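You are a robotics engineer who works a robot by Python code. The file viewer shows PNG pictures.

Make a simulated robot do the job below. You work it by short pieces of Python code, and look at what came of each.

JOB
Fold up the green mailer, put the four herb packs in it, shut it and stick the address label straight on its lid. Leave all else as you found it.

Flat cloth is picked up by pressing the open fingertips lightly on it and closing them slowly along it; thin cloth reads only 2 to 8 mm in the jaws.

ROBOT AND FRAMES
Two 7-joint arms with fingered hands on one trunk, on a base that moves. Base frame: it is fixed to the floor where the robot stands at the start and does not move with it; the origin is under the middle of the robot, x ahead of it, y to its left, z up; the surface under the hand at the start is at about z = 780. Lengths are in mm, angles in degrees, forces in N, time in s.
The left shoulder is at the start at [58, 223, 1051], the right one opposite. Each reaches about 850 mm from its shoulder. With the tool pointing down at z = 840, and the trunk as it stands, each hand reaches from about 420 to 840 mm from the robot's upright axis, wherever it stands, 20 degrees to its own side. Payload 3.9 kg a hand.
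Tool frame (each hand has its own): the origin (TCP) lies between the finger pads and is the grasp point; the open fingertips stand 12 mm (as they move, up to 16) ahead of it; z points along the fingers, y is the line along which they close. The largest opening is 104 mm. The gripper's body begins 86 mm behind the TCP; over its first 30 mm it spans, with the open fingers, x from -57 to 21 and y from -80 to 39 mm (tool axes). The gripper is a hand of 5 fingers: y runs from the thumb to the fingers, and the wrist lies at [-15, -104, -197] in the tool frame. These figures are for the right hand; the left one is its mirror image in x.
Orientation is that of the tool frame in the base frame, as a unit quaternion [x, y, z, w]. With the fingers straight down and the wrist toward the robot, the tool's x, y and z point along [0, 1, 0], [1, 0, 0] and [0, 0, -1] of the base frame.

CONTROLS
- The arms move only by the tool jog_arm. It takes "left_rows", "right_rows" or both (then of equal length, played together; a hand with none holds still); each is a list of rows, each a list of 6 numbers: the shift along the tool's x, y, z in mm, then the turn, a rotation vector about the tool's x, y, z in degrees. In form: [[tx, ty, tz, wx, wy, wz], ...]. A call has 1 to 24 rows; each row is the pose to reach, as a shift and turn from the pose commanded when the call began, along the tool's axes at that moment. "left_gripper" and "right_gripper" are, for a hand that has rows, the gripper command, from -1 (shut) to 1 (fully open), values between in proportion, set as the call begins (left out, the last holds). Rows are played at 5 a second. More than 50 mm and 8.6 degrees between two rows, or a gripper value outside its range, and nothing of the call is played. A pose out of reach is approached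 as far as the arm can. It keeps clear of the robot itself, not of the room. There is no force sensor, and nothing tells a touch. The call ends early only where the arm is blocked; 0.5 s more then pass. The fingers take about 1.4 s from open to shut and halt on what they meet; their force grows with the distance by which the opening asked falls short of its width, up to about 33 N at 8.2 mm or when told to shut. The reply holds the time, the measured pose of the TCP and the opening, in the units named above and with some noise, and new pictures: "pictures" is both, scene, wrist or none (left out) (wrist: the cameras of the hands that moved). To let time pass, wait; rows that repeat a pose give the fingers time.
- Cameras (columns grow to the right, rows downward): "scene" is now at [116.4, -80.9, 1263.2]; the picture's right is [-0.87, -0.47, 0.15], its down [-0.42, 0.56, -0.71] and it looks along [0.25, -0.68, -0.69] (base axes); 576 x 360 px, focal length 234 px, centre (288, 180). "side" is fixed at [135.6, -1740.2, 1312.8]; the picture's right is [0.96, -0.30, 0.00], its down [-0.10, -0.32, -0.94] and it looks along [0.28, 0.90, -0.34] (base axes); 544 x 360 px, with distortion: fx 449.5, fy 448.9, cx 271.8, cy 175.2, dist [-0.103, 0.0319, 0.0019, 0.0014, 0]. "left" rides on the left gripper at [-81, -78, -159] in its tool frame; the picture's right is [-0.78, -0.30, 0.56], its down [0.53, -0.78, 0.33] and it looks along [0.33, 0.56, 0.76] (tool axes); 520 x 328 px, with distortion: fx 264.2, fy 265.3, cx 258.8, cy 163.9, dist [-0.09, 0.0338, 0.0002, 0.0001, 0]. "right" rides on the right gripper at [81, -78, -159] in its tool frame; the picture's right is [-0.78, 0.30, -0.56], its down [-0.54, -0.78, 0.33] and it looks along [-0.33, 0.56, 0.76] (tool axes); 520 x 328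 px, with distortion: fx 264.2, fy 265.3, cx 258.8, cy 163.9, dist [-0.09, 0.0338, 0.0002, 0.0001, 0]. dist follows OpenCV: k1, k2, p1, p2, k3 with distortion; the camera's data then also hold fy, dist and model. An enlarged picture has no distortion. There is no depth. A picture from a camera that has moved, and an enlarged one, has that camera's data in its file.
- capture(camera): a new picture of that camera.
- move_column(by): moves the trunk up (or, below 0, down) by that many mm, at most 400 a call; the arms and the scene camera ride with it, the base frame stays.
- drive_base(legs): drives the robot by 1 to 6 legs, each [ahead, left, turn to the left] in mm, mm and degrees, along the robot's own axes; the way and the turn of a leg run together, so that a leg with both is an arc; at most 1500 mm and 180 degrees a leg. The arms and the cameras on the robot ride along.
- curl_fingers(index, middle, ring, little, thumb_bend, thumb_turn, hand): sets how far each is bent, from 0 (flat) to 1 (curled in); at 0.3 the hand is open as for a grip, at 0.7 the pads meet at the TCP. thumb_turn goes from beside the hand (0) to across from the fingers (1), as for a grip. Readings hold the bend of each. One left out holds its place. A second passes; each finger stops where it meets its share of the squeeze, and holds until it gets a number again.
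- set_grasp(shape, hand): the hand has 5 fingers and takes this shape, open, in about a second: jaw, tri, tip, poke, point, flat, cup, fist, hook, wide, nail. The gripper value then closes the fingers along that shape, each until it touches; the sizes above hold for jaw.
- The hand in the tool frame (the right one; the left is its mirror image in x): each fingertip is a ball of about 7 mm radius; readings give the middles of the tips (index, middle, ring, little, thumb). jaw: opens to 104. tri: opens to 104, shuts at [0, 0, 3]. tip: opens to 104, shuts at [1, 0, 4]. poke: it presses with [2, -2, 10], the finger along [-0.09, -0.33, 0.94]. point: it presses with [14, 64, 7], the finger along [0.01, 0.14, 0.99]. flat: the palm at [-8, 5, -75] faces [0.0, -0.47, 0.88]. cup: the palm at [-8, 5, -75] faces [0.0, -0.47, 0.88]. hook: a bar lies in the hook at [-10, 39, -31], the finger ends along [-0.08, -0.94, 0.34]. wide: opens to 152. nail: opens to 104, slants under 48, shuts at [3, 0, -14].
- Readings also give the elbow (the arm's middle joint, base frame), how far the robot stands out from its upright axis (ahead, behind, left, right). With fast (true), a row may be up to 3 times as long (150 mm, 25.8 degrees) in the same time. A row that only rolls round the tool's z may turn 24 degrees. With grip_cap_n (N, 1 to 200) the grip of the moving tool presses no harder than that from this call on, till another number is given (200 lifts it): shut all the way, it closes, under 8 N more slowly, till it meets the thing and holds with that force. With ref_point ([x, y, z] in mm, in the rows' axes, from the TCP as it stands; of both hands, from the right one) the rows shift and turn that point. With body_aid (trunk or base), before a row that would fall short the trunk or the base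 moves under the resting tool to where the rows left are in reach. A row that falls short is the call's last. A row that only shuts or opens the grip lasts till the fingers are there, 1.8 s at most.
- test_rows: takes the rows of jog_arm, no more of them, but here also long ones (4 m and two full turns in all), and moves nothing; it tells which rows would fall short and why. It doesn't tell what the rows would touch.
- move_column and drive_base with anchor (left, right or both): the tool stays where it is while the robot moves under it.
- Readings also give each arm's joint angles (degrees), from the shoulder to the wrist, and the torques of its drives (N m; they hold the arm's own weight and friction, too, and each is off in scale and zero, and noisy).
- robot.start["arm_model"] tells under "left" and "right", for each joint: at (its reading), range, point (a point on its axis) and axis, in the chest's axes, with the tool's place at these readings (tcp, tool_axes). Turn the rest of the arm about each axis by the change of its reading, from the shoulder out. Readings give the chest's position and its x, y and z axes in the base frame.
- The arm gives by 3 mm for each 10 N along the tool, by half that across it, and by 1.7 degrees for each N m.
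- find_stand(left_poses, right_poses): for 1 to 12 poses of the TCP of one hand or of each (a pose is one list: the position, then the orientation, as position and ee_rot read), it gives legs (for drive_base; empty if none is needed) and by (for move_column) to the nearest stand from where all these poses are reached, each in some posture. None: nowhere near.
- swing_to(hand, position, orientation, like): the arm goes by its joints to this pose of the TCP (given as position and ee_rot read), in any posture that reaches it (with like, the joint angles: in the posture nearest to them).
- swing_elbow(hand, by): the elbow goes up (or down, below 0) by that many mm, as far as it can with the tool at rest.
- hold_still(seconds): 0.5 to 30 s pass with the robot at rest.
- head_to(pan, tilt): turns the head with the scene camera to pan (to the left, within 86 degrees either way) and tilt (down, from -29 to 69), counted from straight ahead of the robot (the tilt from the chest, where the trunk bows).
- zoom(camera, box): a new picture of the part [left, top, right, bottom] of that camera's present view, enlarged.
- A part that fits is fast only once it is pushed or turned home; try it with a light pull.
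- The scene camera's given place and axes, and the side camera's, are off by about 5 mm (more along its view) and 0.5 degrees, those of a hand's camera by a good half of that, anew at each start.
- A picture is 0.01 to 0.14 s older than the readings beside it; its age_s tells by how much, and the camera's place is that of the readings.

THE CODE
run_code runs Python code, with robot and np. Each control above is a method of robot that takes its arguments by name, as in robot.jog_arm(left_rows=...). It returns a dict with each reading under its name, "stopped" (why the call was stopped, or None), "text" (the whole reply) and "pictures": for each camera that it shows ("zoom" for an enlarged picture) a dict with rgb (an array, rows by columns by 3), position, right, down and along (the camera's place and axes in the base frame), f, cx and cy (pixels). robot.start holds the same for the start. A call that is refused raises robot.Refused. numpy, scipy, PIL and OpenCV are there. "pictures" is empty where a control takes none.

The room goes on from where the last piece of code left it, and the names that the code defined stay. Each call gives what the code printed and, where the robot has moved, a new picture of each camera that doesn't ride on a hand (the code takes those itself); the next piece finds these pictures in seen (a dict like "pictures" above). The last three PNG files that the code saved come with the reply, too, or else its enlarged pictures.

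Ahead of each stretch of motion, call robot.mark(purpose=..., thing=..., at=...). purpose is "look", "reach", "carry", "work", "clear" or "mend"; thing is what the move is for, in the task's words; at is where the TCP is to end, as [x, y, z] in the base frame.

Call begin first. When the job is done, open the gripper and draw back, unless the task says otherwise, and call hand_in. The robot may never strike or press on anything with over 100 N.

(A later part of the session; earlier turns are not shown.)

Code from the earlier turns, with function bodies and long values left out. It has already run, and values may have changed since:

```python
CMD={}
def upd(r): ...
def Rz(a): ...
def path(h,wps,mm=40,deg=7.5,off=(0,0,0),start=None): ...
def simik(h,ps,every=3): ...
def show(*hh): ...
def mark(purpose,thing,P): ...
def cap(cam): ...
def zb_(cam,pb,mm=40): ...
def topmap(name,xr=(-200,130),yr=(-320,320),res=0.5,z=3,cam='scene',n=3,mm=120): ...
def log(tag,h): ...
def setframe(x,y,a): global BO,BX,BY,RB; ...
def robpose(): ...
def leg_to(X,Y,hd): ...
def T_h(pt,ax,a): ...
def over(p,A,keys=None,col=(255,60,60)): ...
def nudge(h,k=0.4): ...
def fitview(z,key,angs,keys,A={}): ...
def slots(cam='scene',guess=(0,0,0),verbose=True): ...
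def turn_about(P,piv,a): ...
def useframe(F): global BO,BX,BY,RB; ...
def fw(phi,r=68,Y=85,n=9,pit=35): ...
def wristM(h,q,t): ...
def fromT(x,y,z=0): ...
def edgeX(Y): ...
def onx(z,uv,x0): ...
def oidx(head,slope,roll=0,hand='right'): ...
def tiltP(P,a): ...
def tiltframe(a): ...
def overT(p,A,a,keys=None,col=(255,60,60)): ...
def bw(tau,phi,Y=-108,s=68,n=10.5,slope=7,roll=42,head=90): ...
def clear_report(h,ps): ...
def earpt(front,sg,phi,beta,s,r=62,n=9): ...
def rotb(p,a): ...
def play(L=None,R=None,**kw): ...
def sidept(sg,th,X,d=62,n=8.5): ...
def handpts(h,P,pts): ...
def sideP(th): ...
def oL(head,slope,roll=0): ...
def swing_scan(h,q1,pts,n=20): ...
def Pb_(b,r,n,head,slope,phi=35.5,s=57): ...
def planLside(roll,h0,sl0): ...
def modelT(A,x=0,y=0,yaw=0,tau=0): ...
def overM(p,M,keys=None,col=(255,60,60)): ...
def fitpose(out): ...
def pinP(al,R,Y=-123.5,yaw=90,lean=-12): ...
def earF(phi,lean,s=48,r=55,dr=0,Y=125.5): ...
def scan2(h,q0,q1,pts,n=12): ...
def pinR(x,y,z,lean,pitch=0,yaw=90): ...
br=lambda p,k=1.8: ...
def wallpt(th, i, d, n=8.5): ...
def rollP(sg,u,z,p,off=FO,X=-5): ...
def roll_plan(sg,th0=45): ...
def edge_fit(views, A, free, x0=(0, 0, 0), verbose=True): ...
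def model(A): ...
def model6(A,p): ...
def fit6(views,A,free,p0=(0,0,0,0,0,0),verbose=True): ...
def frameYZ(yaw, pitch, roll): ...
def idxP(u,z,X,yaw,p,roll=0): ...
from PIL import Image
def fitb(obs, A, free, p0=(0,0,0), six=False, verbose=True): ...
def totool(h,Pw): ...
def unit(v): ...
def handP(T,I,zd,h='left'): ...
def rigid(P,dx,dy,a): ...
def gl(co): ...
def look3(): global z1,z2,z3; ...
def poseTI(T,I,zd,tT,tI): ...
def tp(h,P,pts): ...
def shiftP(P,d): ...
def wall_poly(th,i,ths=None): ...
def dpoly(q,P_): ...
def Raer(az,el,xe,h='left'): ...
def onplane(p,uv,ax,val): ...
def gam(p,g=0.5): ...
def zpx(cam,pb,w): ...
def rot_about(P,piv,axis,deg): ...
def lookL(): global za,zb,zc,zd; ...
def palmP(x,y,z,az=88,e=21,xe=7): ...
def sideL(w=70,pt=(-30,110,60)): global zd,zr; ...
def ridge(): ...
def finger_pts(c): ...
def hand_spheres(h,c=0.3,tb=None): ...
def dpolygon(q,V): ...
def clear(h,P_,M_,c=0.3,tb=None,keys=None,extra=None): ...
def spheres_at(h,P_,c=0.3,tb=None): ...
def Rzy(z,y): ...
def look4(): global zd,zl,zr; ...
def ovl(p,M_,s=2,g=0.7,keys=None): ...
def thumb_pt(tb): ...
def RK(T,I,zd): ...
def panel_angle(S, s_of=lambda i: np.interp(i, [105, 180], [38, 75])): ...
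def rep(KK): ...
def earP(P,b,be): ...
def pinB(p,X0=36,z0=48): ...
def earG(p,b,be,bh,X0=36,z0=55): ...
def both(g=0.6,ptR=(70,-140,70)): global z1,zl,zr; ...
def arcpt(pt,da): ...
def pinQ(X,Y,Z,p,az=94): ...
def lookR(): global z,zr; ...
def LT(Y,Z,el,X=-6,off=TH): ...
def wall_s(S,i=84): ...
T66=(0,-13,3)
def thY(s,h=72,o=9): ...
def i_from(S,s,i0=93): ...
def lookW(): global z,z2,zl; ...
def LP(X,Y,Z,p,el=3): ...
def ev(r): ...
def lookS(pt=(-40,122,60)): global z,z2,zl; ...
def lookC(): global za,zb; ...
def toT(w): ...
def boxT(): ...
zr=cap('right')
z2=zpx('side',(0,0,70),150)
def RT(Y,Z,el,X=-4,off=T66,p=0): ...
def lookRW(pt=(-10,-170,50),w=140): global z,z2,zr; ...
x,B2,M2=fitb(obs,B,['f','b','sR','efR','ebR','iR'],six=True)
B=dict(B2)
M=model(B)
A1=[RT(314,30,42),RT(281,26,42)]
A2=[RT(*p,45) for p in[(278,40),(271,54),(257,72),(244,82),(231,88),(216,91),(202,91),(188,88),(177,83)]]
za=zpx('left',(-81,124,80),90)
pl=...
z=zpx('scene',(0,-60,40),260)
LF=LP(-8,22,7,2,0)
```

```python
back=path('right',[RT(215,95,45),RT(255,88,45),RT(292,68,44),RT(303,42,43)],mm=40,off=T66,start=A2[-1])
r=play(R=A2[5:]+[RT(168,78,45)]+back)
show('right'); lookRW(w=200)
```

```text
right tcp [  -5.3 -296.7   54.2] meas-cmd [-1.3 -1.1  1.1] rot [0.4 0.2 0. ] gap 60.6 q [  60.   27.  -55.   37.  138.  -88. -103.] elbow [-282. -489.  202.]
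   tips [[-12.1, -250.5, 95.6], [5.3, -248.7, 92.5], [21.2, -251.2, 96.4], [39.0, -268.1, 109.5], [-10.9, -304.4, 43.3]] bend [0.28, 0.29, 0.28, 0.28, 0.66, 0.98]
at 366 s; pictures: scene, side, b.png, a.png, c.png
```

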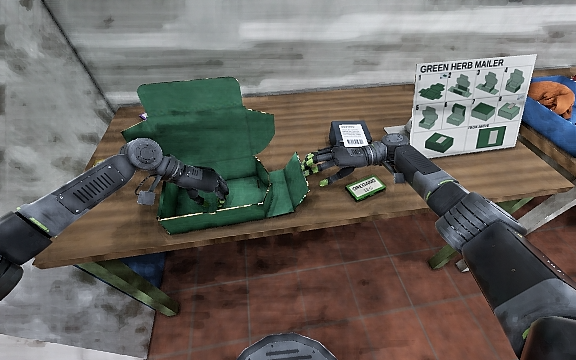

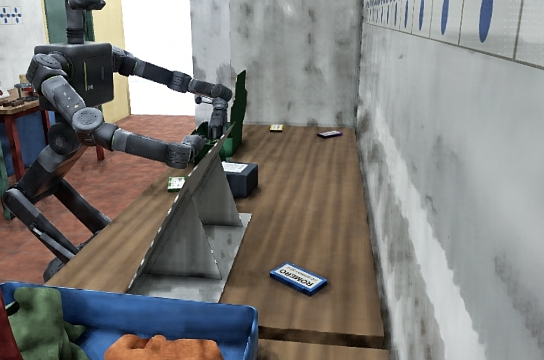

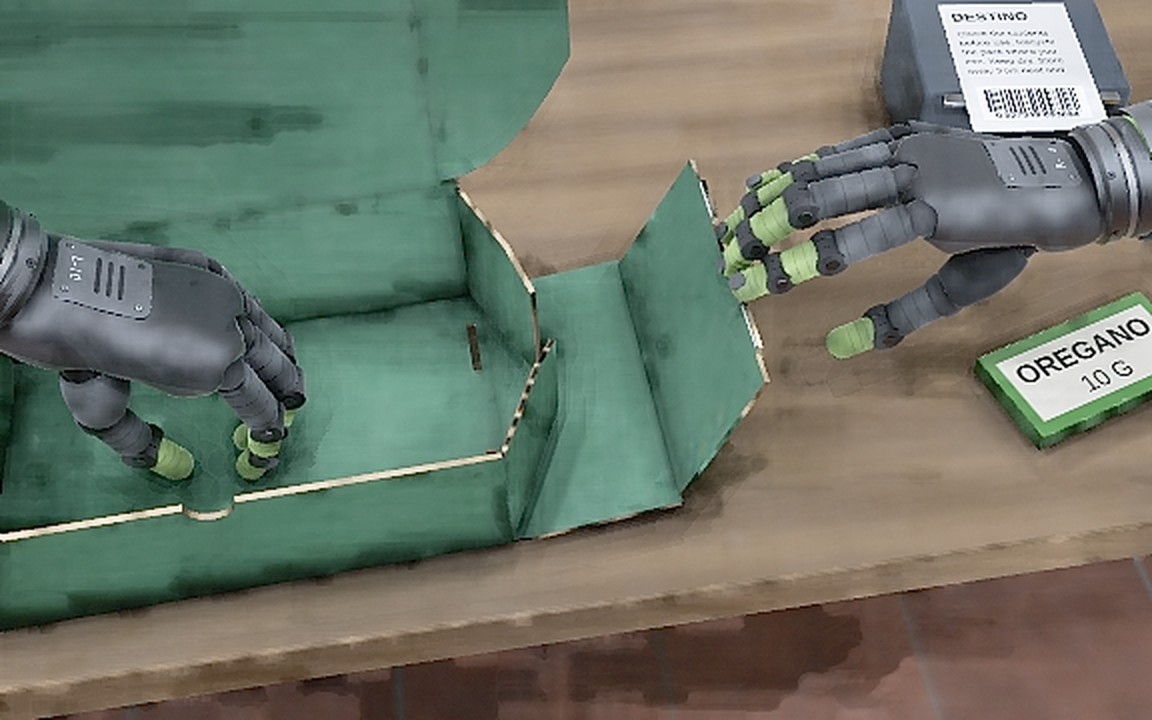

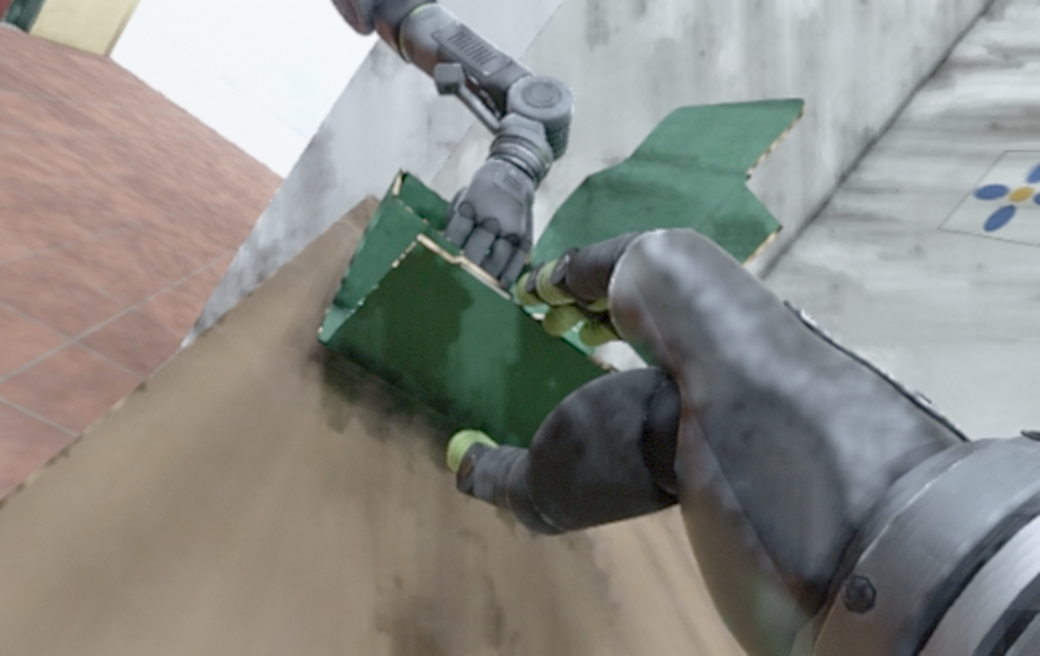

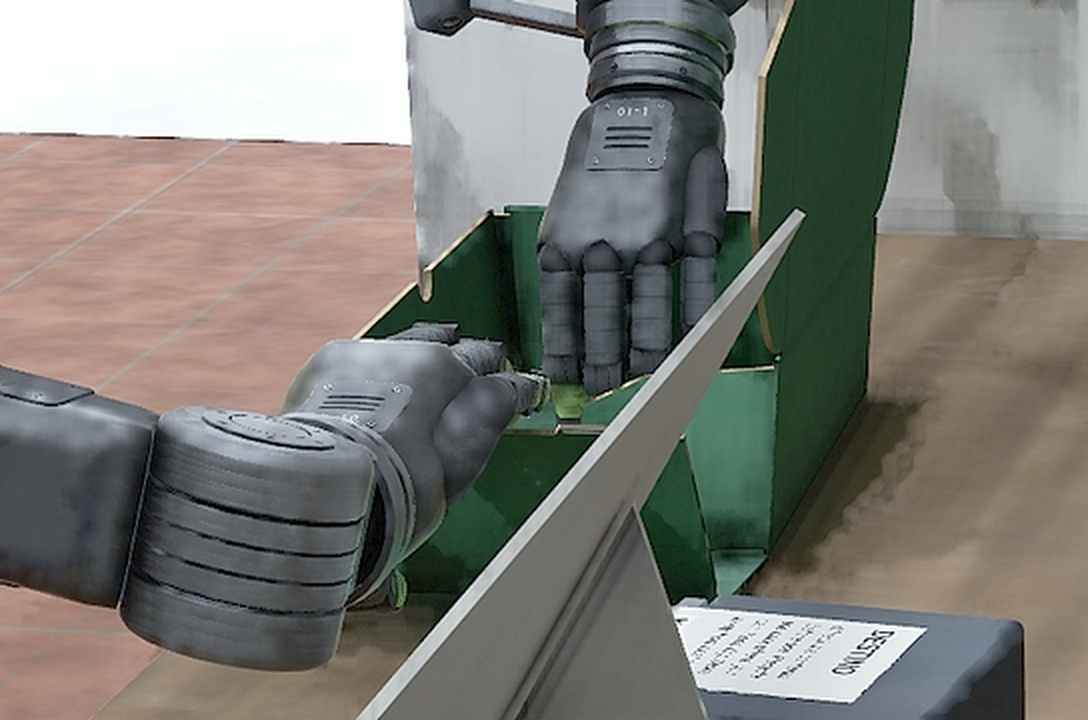

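```python
pr=path('right',[RT(318,52,43),RT(332,40,43),RT(326,20,43),RT(290,17,43)],mm=30,off=T66)
simik('right',pr,1)
mark('work','right inner wall of the mailer',RT(240,13,43))
r=play(R=pr+path('right',[RT(236,13,43)],mm=20,off=T66,start=pr[-1]))
show('right'); lookRW(w=200)
```

```text
0 [  61.   28.  -55.   36.  138.  -90. -103.] 0.0 elbow [-281. -492.  211.] wrist [  11. -521.  136.]
1 [  63.   26.  -55.   29.  138.  -94. -106.] 0.0 elbow [-274. -482.  213.] wrist [  11. -535.  124.]
2 [  63.   22.  -55.   22.  137.  -96. -110.] 0.0 elbow [-265. -464.  211.] wrist [  11. -529.  104.]
3 [  61.   23.  -55.   27.  137.  -92. -108.] 0.0 elbow [-272. -468.  203.] wrist [  11. -511.  103.]
4 [  60.   23.  -55.   32.  137.  -89. -107.] 0.0 elbow [-275. -468.  197.] wrist [  11. -493.  101.]
right tcp [  -3.9 -228.3   23.3] meas-cmd [ 0.1  0.2 -0.8] rot [ 0.1 -0.1 -0.1] gap 59.2 q [  58.   22.  -56.   40.  137.  -80. -103.] elbow [-278. -462.  183.]
   tips [[-9.9, -182.4, 63.8], [7.1, -179.1, 65.6], [22.5, -182.6, 65.4], [40.2, -199.5, 78.7], [-9.4, -236.1, 12.4]] bend [0.29, 0.26, 0.28, 0.28, 0.66, 0.98]
at 368 s; pictures: scene, side, b.png, a.png, c.png
```

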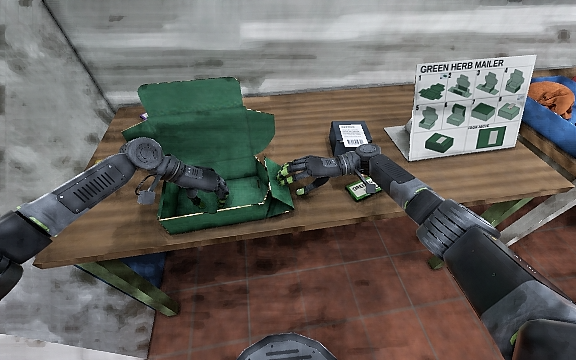

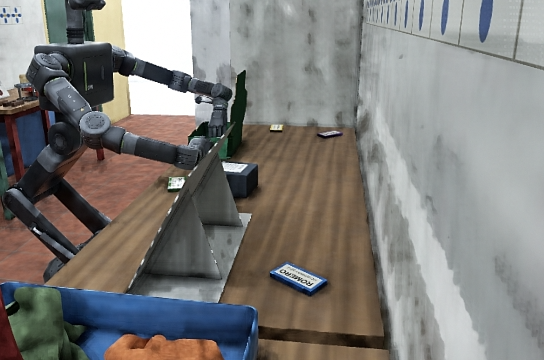

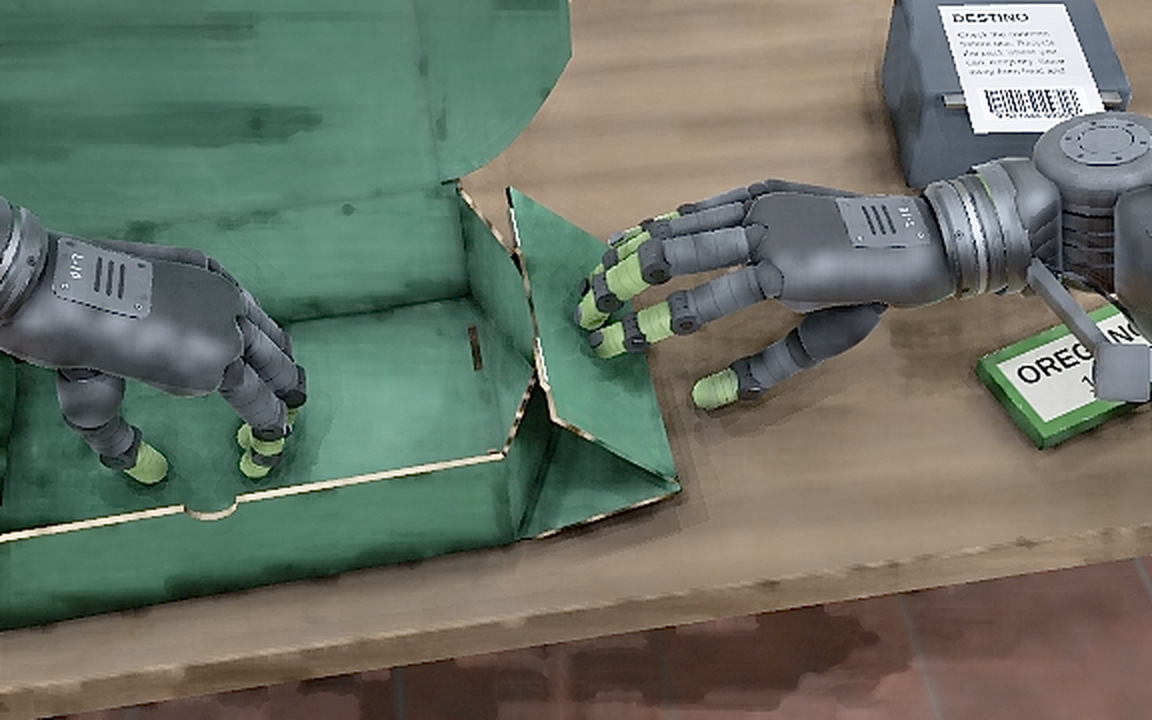

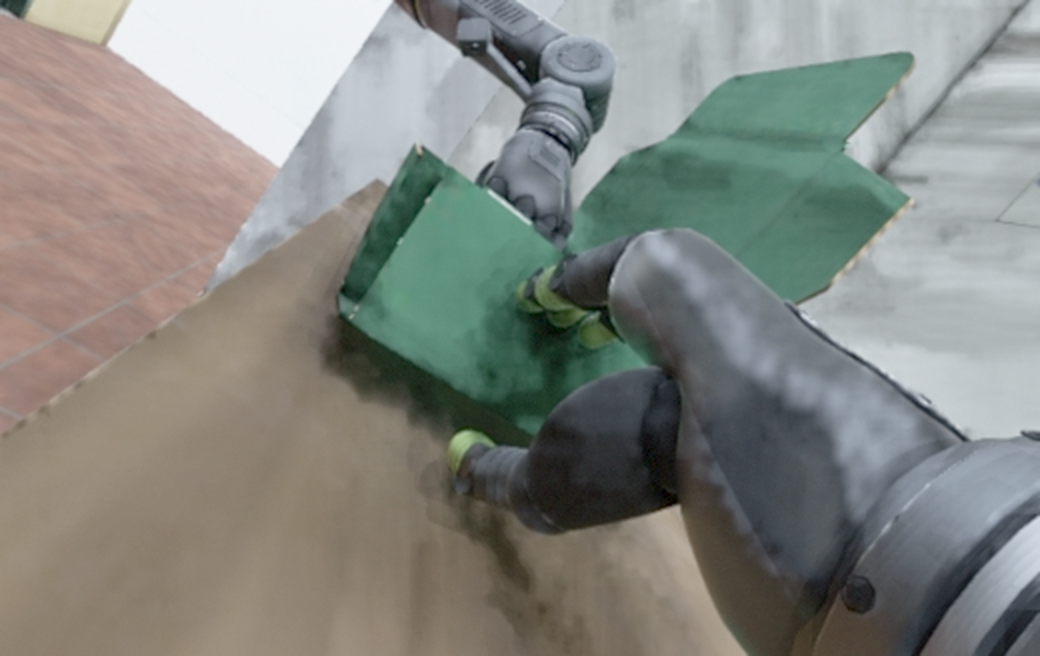

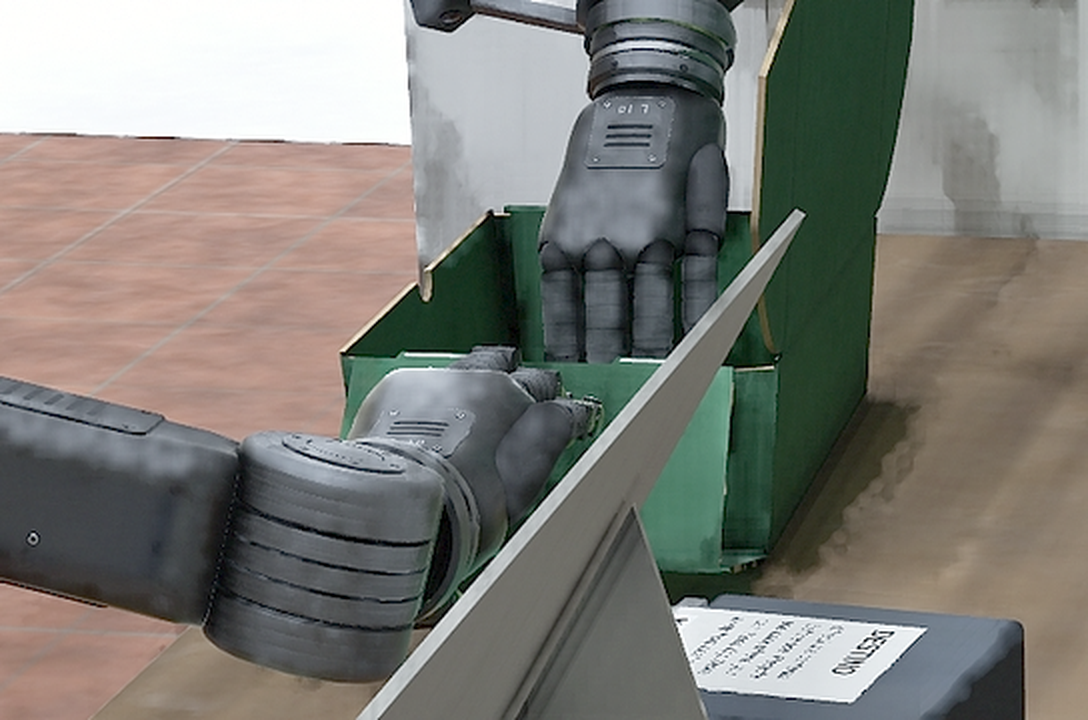

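```python
obs=[(z,'f',1,(503,455)),(z,'f',0,(518,541)),(z,'b',0,(468,297)),(z,'b',1,(458,181)),(z,'slot',6,(472,328)),(z,'slot',8,(478,369)),(z,'iR',11,(553,420)),(z,'iR',2,(510,187)),(z,'sR',3,(679,490)),
(zr,'f',1,(419,146)),(zr,'iR',11,(447,166)),(zr,'sR',3,(338,313)),(zr,'dR',5,(913,201)),
(z2,'b',1,(776,366)),(z2,'b',0,(768,553)),(z2,'f',2,(492,211)),(z2,'f',1,(342,353)),(z2,'iR',2,(733,368)),(z2,'b',3,(868,390))]
x,B2,M2=fitb(obs,{**B,'iR':115},['f','b','sR','iR'],six=True)
Image.fromarray(ovl(z,M2)).save('b.png');Image.fromarray(ovl(zr,M2)).save('a.png')
print(M2['sR'].round(),M2['iR'][[0,1,2,11]].round())
```

```text
pose [ 6.3  0.4  1.2 -1.5 -0.3 -0.1] {'f': np.float64(85.0), 'b': np.float64(84.8), 'sR': np.float64(15.7), 'iR': np.float64(120.0)}
res [[-0.5, 1.0], [-2.7, -0.3], [3.0, -0.9], [-0.2, 1.5], [-0.4, -2.3], [0.2, 0.3], [1.5, 0.6], [-0.0, -0.0], [-1.1, 0.3], [0.9, 4.9], [0.7, 1.4], [1.9, -1.3], [0.3, 0.3], [-0.2, -1.0], [-1.4, 0.5], [-0.3, -0.0], [-1.1, -0.4], [-0.4, 0.5], [-1.1, 0.1]]
[[ -74. -129.   -0.]
 [  92. -126.    1.]
 [  94. -204.   23.]
 [ -72. -208.   22.]] [[ -68. -209.   29.]
 [  90. -206.   30.]
 [  86. -149.   85.]
 [ -67. -153.   84.]]
at 368 s; pictures: b.png, a.png
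```

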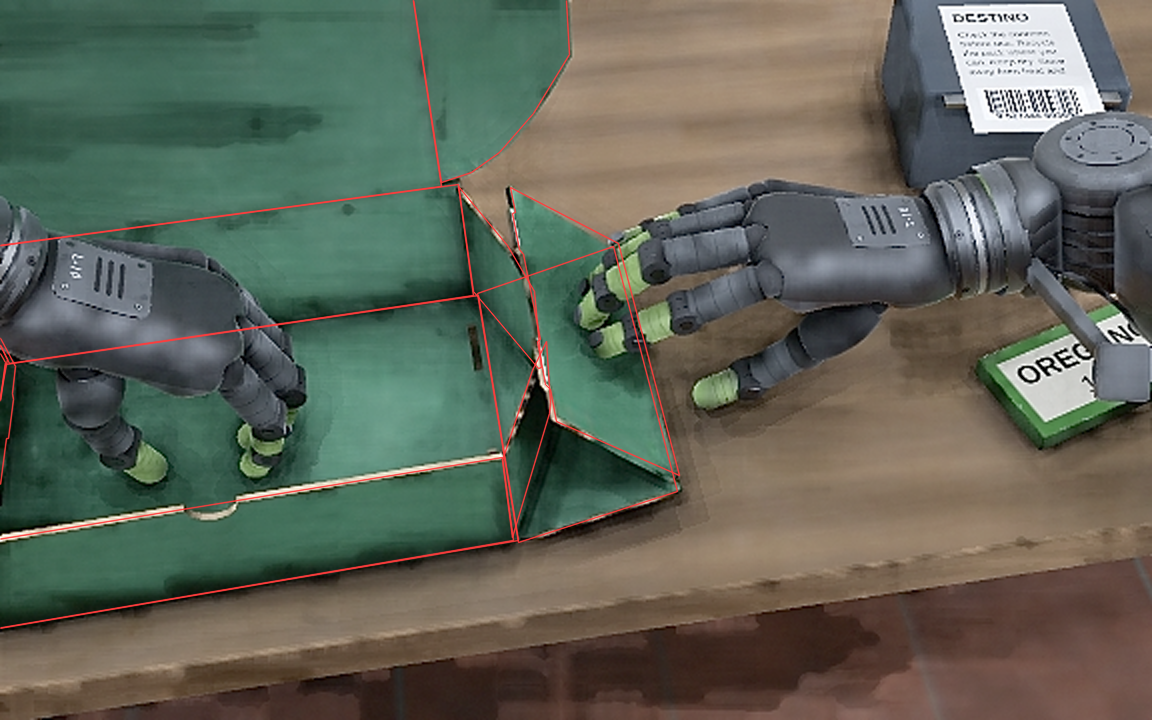

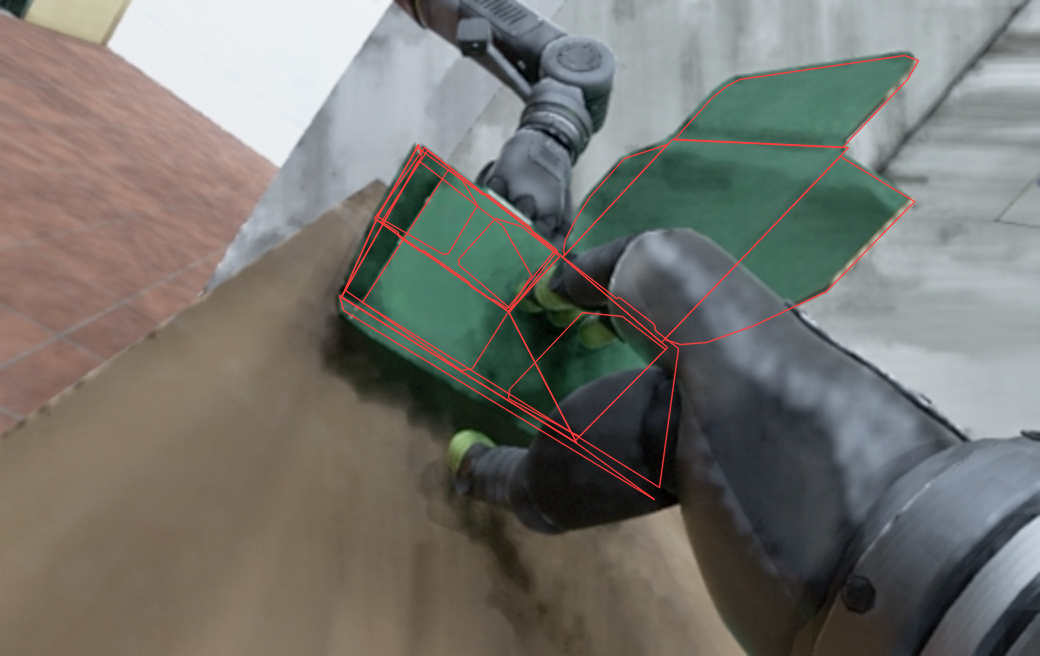

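```python
setframe(x[0],x[1],x[2]); B=dict(B2); M=model(B)
prof=[(16,72,43),(20,72,46.5),(24,72,50),(28,72,53),(35,72,55),(45,71,54),(57,69,50)]
PR=[RT(*thY(s,h),el,-6) for s,h,el in prof]
r=play(R=path('right',PR[:1],mm=12,off=T66))
show('right'); lookRW(w=140)
```

```text
right tcp [  -5.4 -195.1   30.9] meas-cmd [ 0.6 -2.9  7.1] rot [ 1.7 -0.5  0.2] gap 59.1 q [  59.   16.  -55.   34.  136.  -82. -105.] elbow [-277. -424.  191.]
   tips [[-13.0, -149.6, 72.0], [3.0, -148.2, 75.8], [20.4, -150.6, 74.5], [38.2, -167.8, 87.4], [-10.8, -202.6, 19.8]] bend [0.29, 0.27, 0.28, 0.28, 0.66, 0.98]
at 369 s; pictures: scene, side, b.png, a.png, c.png
```

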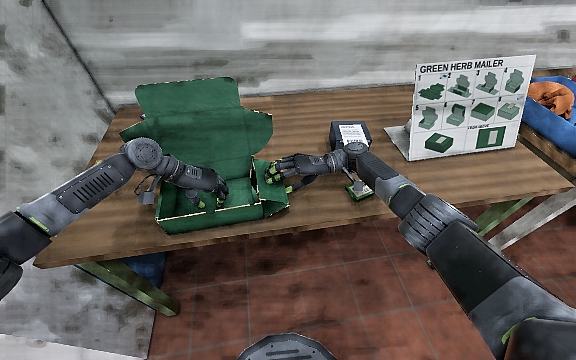

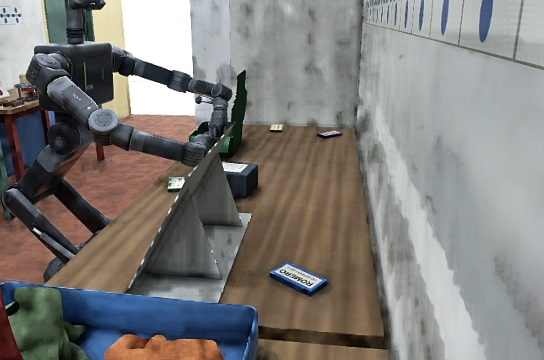

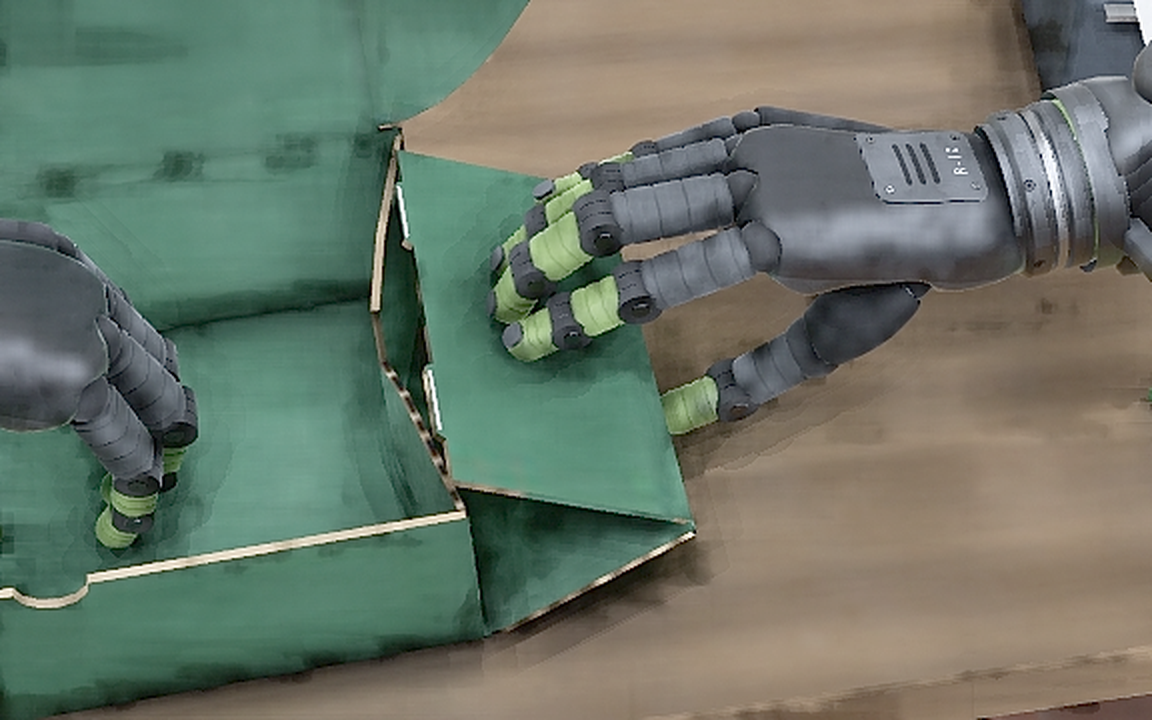

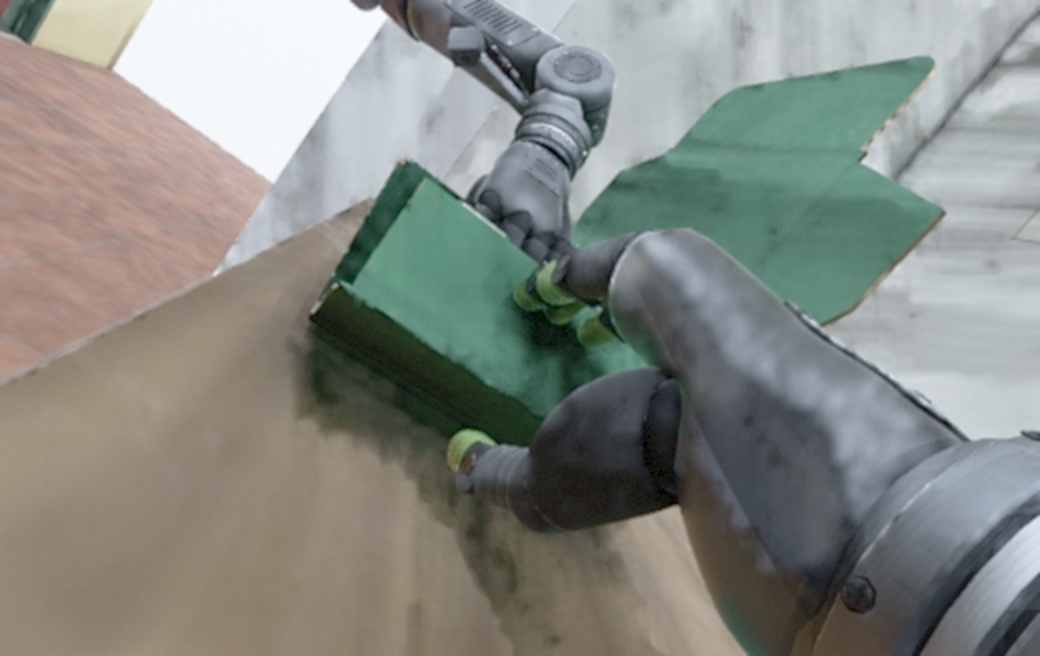

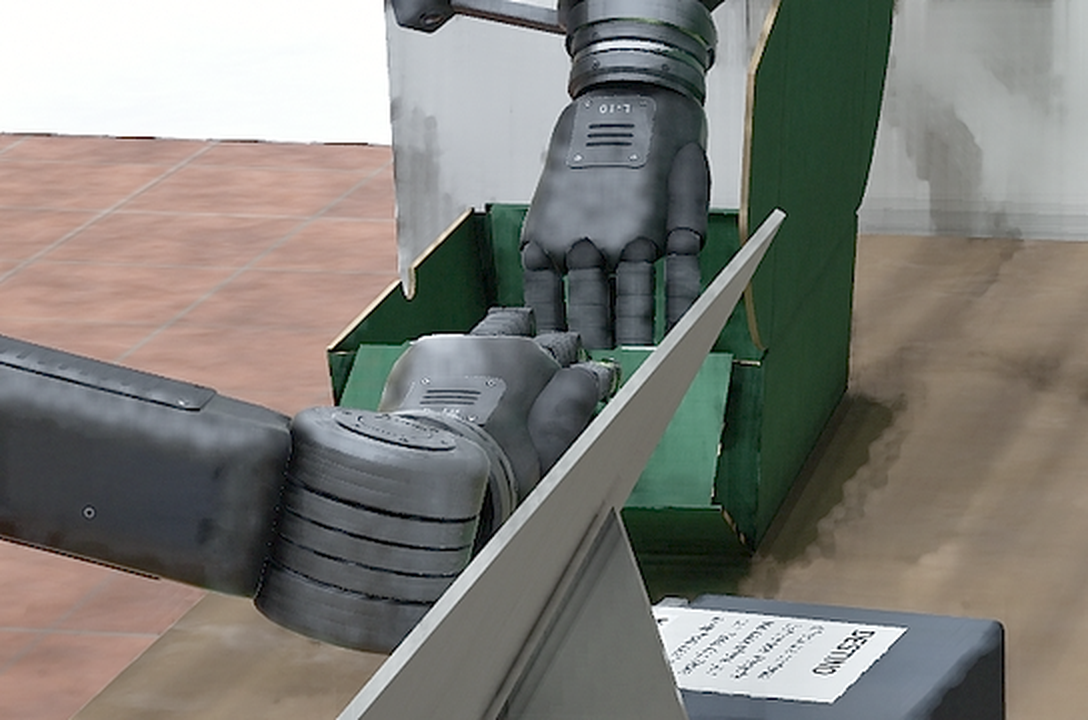

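```python
PR=[RT(*thY(s,h),el,-6) for s,h,el in [(24,72,48),(30,72,53),(37,72,55),(45,71,54),(57,69,50)]]
mark('work','right side wall of the mailer',PR[-1])
r=play(R=PR)
show(); lookRW(w=160)
```

```text
left tcp [-10.3  21.1  15.7] meas-cmd [ 3.5 -0.8  8.7] rot [-0.4 -0.2  0.3] gap 29.2 q [ 62.  42. -66.  80.  98. -64. -60.] elbow [-246.  303.  235.]
   tips [[-15.5, -1.2, 11.5], [0.3, -2.5, 12.2], [16.9, -2.7, 16.3], [31.4, -5.1, 29.5], [-9.7, 43.3, 12.6]] bend [0.59, 0.58, 0.58, 0.58, 0.59, 1.0]
right tcp [  -6.6 -168.3   66.1] meas-cmd [-0.6 -1.2 -0.3] rot [ 0.1 -0.1  0.1] gap 56.7 q [  58.   16.  -52.   41.  137.  -80. -100.] elbow [-281. -424.  181.]
   tips [[-12.8, -128.4, 108.9], [2.3, -124.5, 110.9], [19.6, -128.0, 113.5], [37.4, -146.4, 124.6], [-13.0, -175.5, 53.6]] bend [0.3, 0.29, 0.28, 0.28, 0.66, 0.98]
at 372 s; pictures: scene, side, b.png, a.png, c.png
```

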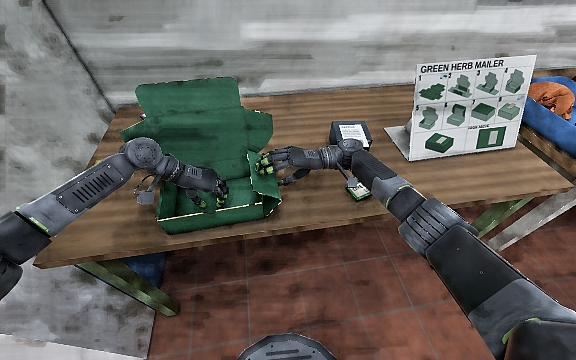

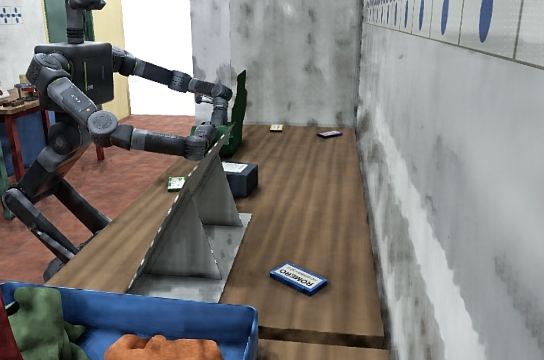

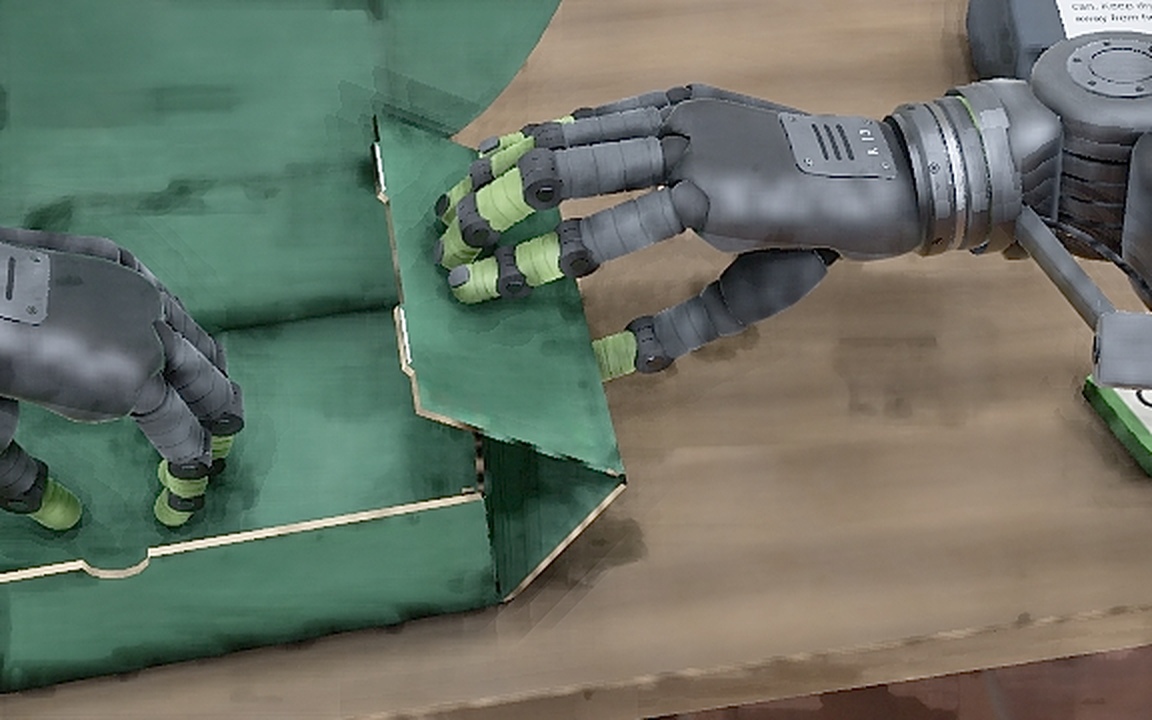

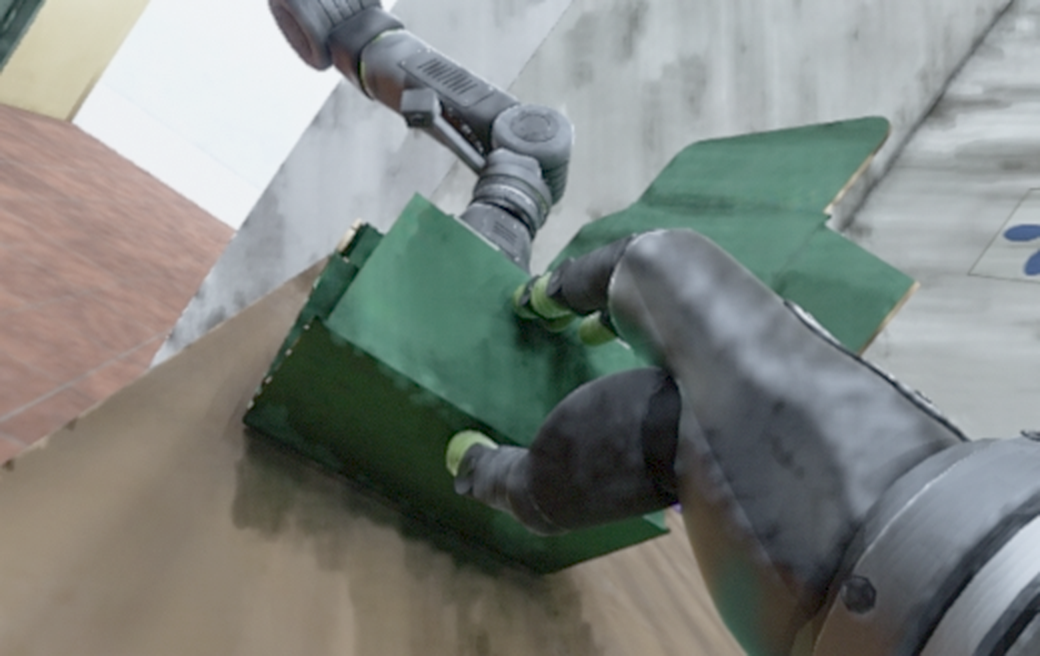

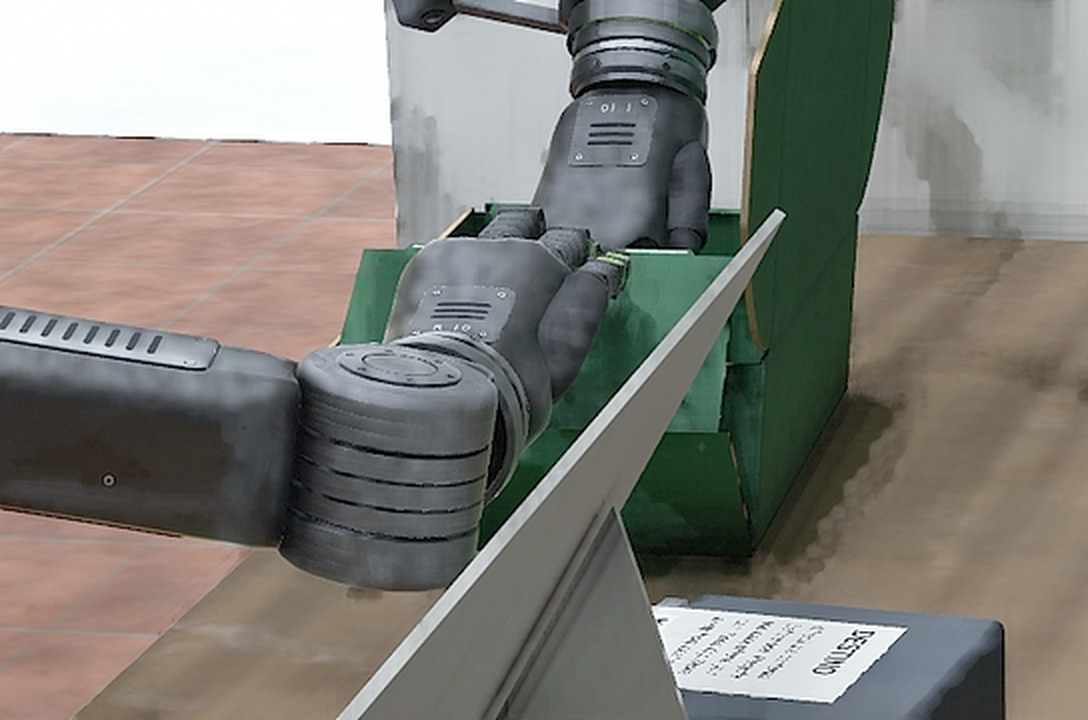

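```python
zl=cap('left')
obs=[(z,'f',1,(484,494)),(z,'f',0,(497,601)),(z,'sR',0,(507,600)),(z,'iR',11,(417,411)),(z,'iR',2,(376,115)),(z,'sR',3,(624,486)),
(zr,'iR',11,(417,192)),(zr,'sR',3,(315,318)),(zr,'sR',0,(245,420)),(zr,'sR',1,(543,574)),(zr,'dR',5,(917,283)),
(z2,'b',1,(761,362)),(z2,'b',0,(753,553)),(z2,'f',2,(473,208)),(z2,'b',3,(848,388)),(z2,'iR',11,(363,250))]
x,B2,M2=fitb(obs,{**B,'iR':95,'sR':52,'efR':85,'ebR':85},['f','b','sR','iR'],six=True)
Image.fromarray(ovl(z,M2)).save('b.png');Image.fromarray(ovl(zr,M2)).save('a.png');Image.fromarray(ovl(zl,M2)).save('c.png')
print(M2['sR'].round())
```

```text
pose [ 0.3  4.1  0.6 -1.4  0.2 -0.1] {'f': np.float64(84.9), 'b': np.float64(85.9), 'sR': np.float64(54.0), 'iR': np.float64(91.9)}
res [[-0.8, -0.0], [-0.5, -0.3], [-1.7, 0.9], [1.1, -0.3], [0.2, -0.5], [-1.3, -1.5], [-0.7, 1.1], [0.6, -0.5], [-1.3, 0.5], [1.7, 1.3], [0.3, -0.0], [-0.4, -0.1], [-0.8, -0.3], [-0.1, -0.3], [-1.1, 0.3], [-0.3, 0.2]]
code182:8: RuntimeWarning: invalid value encountered in cast
  q=np.array([np.array(proj(p,fromb(v))).ravel()[:2] for v in V]); cv2.polylines(im,[np.round((q+0.25)*s).astype(np.int32)],True,(255,60,60),1,cv2.LINE_AA)
[[ -81. -125.    1.]
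 [  85. -123.   -0.]
 [  85. -171.   66.]
 [ -81. -173.   67.]]
at 372 s; pictures: b.png, a.png, c.png
```

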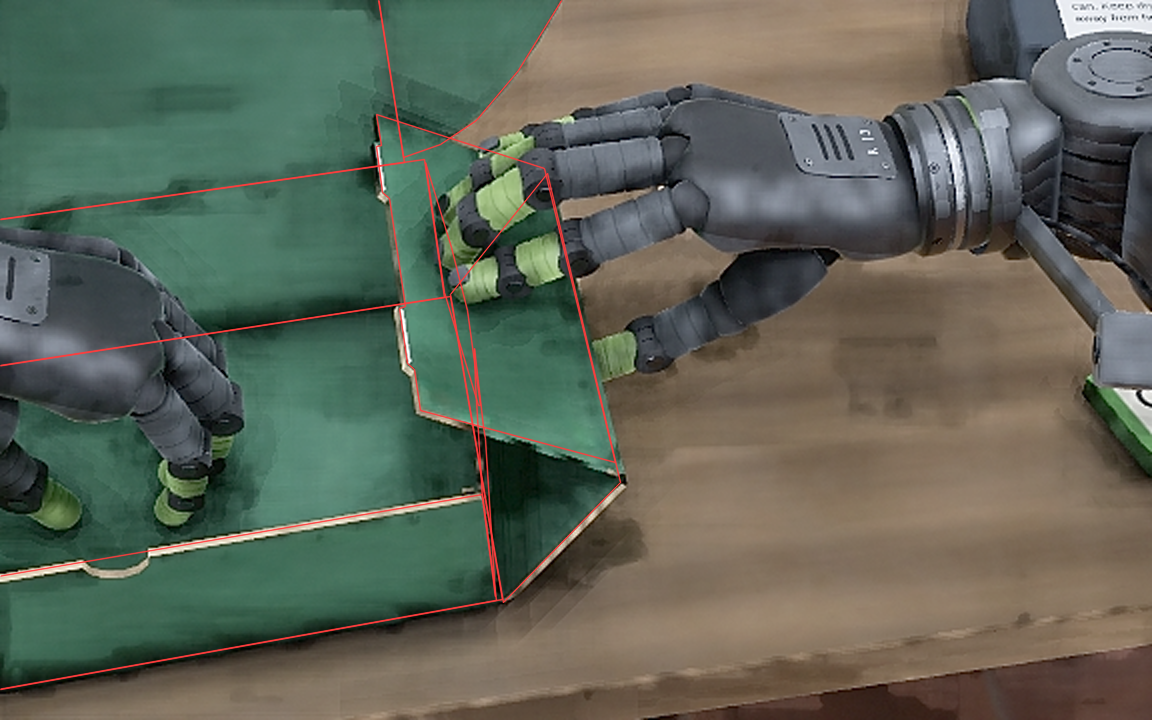

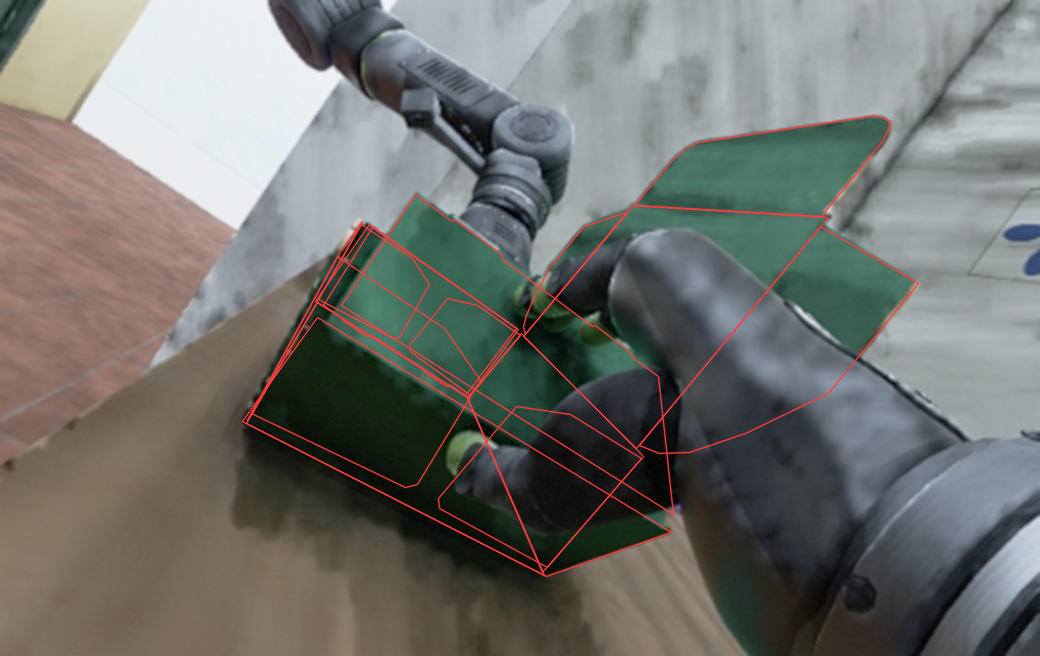

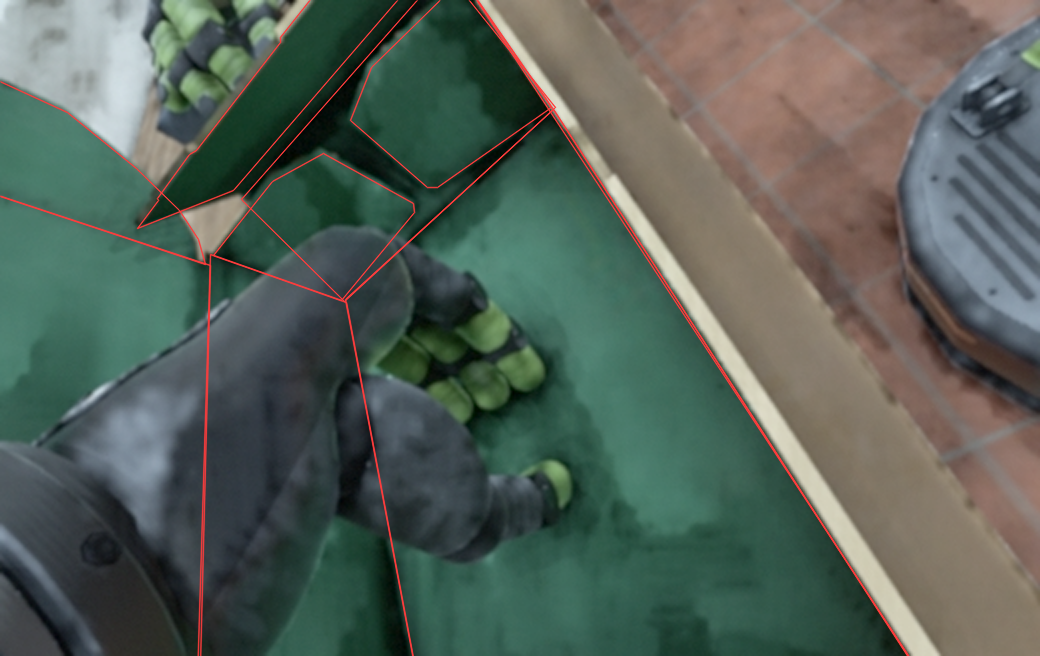

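```python
setframe(x[0],x[1],x[2]); B=dict(B2); M=model(B)
Q=[RT(*p) for p in[(168,59,47,-5),(159,62,42,-4),(151,63,35,-3),(144,62,27,-2),(139.5,59,18,-1),(138,54,10,0),(137.5,48,4,0)]]
print(clear('right',Q[-1],model({**B,'sR':90,'iR':125}),0.28,0.66,keys=['l','dR','f','b'],extra=spheres_at('left',CMD['left'],0.58)))
mark('work','right inner wall of the mailer',Q[-1])
r=play(R=Q,grip_cap_n=20)
upd(robot.curl_fingers(index=0.6,middle=0.6,ring=0.6,little=0.52,hand='right'))
show()
def lookI():
    global z,zl,zr
    zl=zpx('left',(0,-120,45),230); Image.fromarray(gam(zl,0.5)).resize((1040,656),Image.LANCZOS).save('a.png')
    z=zpx('scene',(-55,-122,65),45); Image.fromarray(gam(z,0.5)).resize((1152,720),Image.LANCZOS).save('b.png')
    zr=zpx('right',(-81,-124,80),80); Image.fromarray(gam(zr,0.55)).resize((1040,656),Image.LANCZOS).save('c.png')
lookI()
```

```text
{'Z': (41, 24), 'other': 27}
left tcp [-10.1  16.9  15.7] meas-cmd [ 3.8 -1.   8.7] rot [-0.4 -0.2  0. ] gap 30.7 q [ 62.  42. -66.  80.  98. -64. -60.] elbow [-244.  301.  235.]
   tips [[-16.3, -5.9, 11.7], [0.2, -6.8, 12.2], [16.8, -7.2, 16.3], [31.2, -9.9, 29.5], [-9.1, 39.6, 13.2]] bend [0.58, 0.58, 0.58, 0.58, 0.58, 1.0]
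right tcp [   0.9 -122.6   51.4] meas-cmd [ 0.9  2.2 -0.5] rot [-0.1 -0.2 -0. ] gap 34.9 q [ 75.  12. -76.  56. 105. -66. -63.] elbow [-240. -403.  262.]
   tips [[-7.5, -86.6, 46.9], [12.8, -76.7, 49.4], [27.6, -89.8, 49.5], [44.0, -85.7, 66.9], [-2.8, -135.9, 48.9]] bend [0.45, 0.4, 0.5, 0.48, 0.64, 1.0]
at 376 s; pictures: scene, side, a.png, b.png, c.png
```

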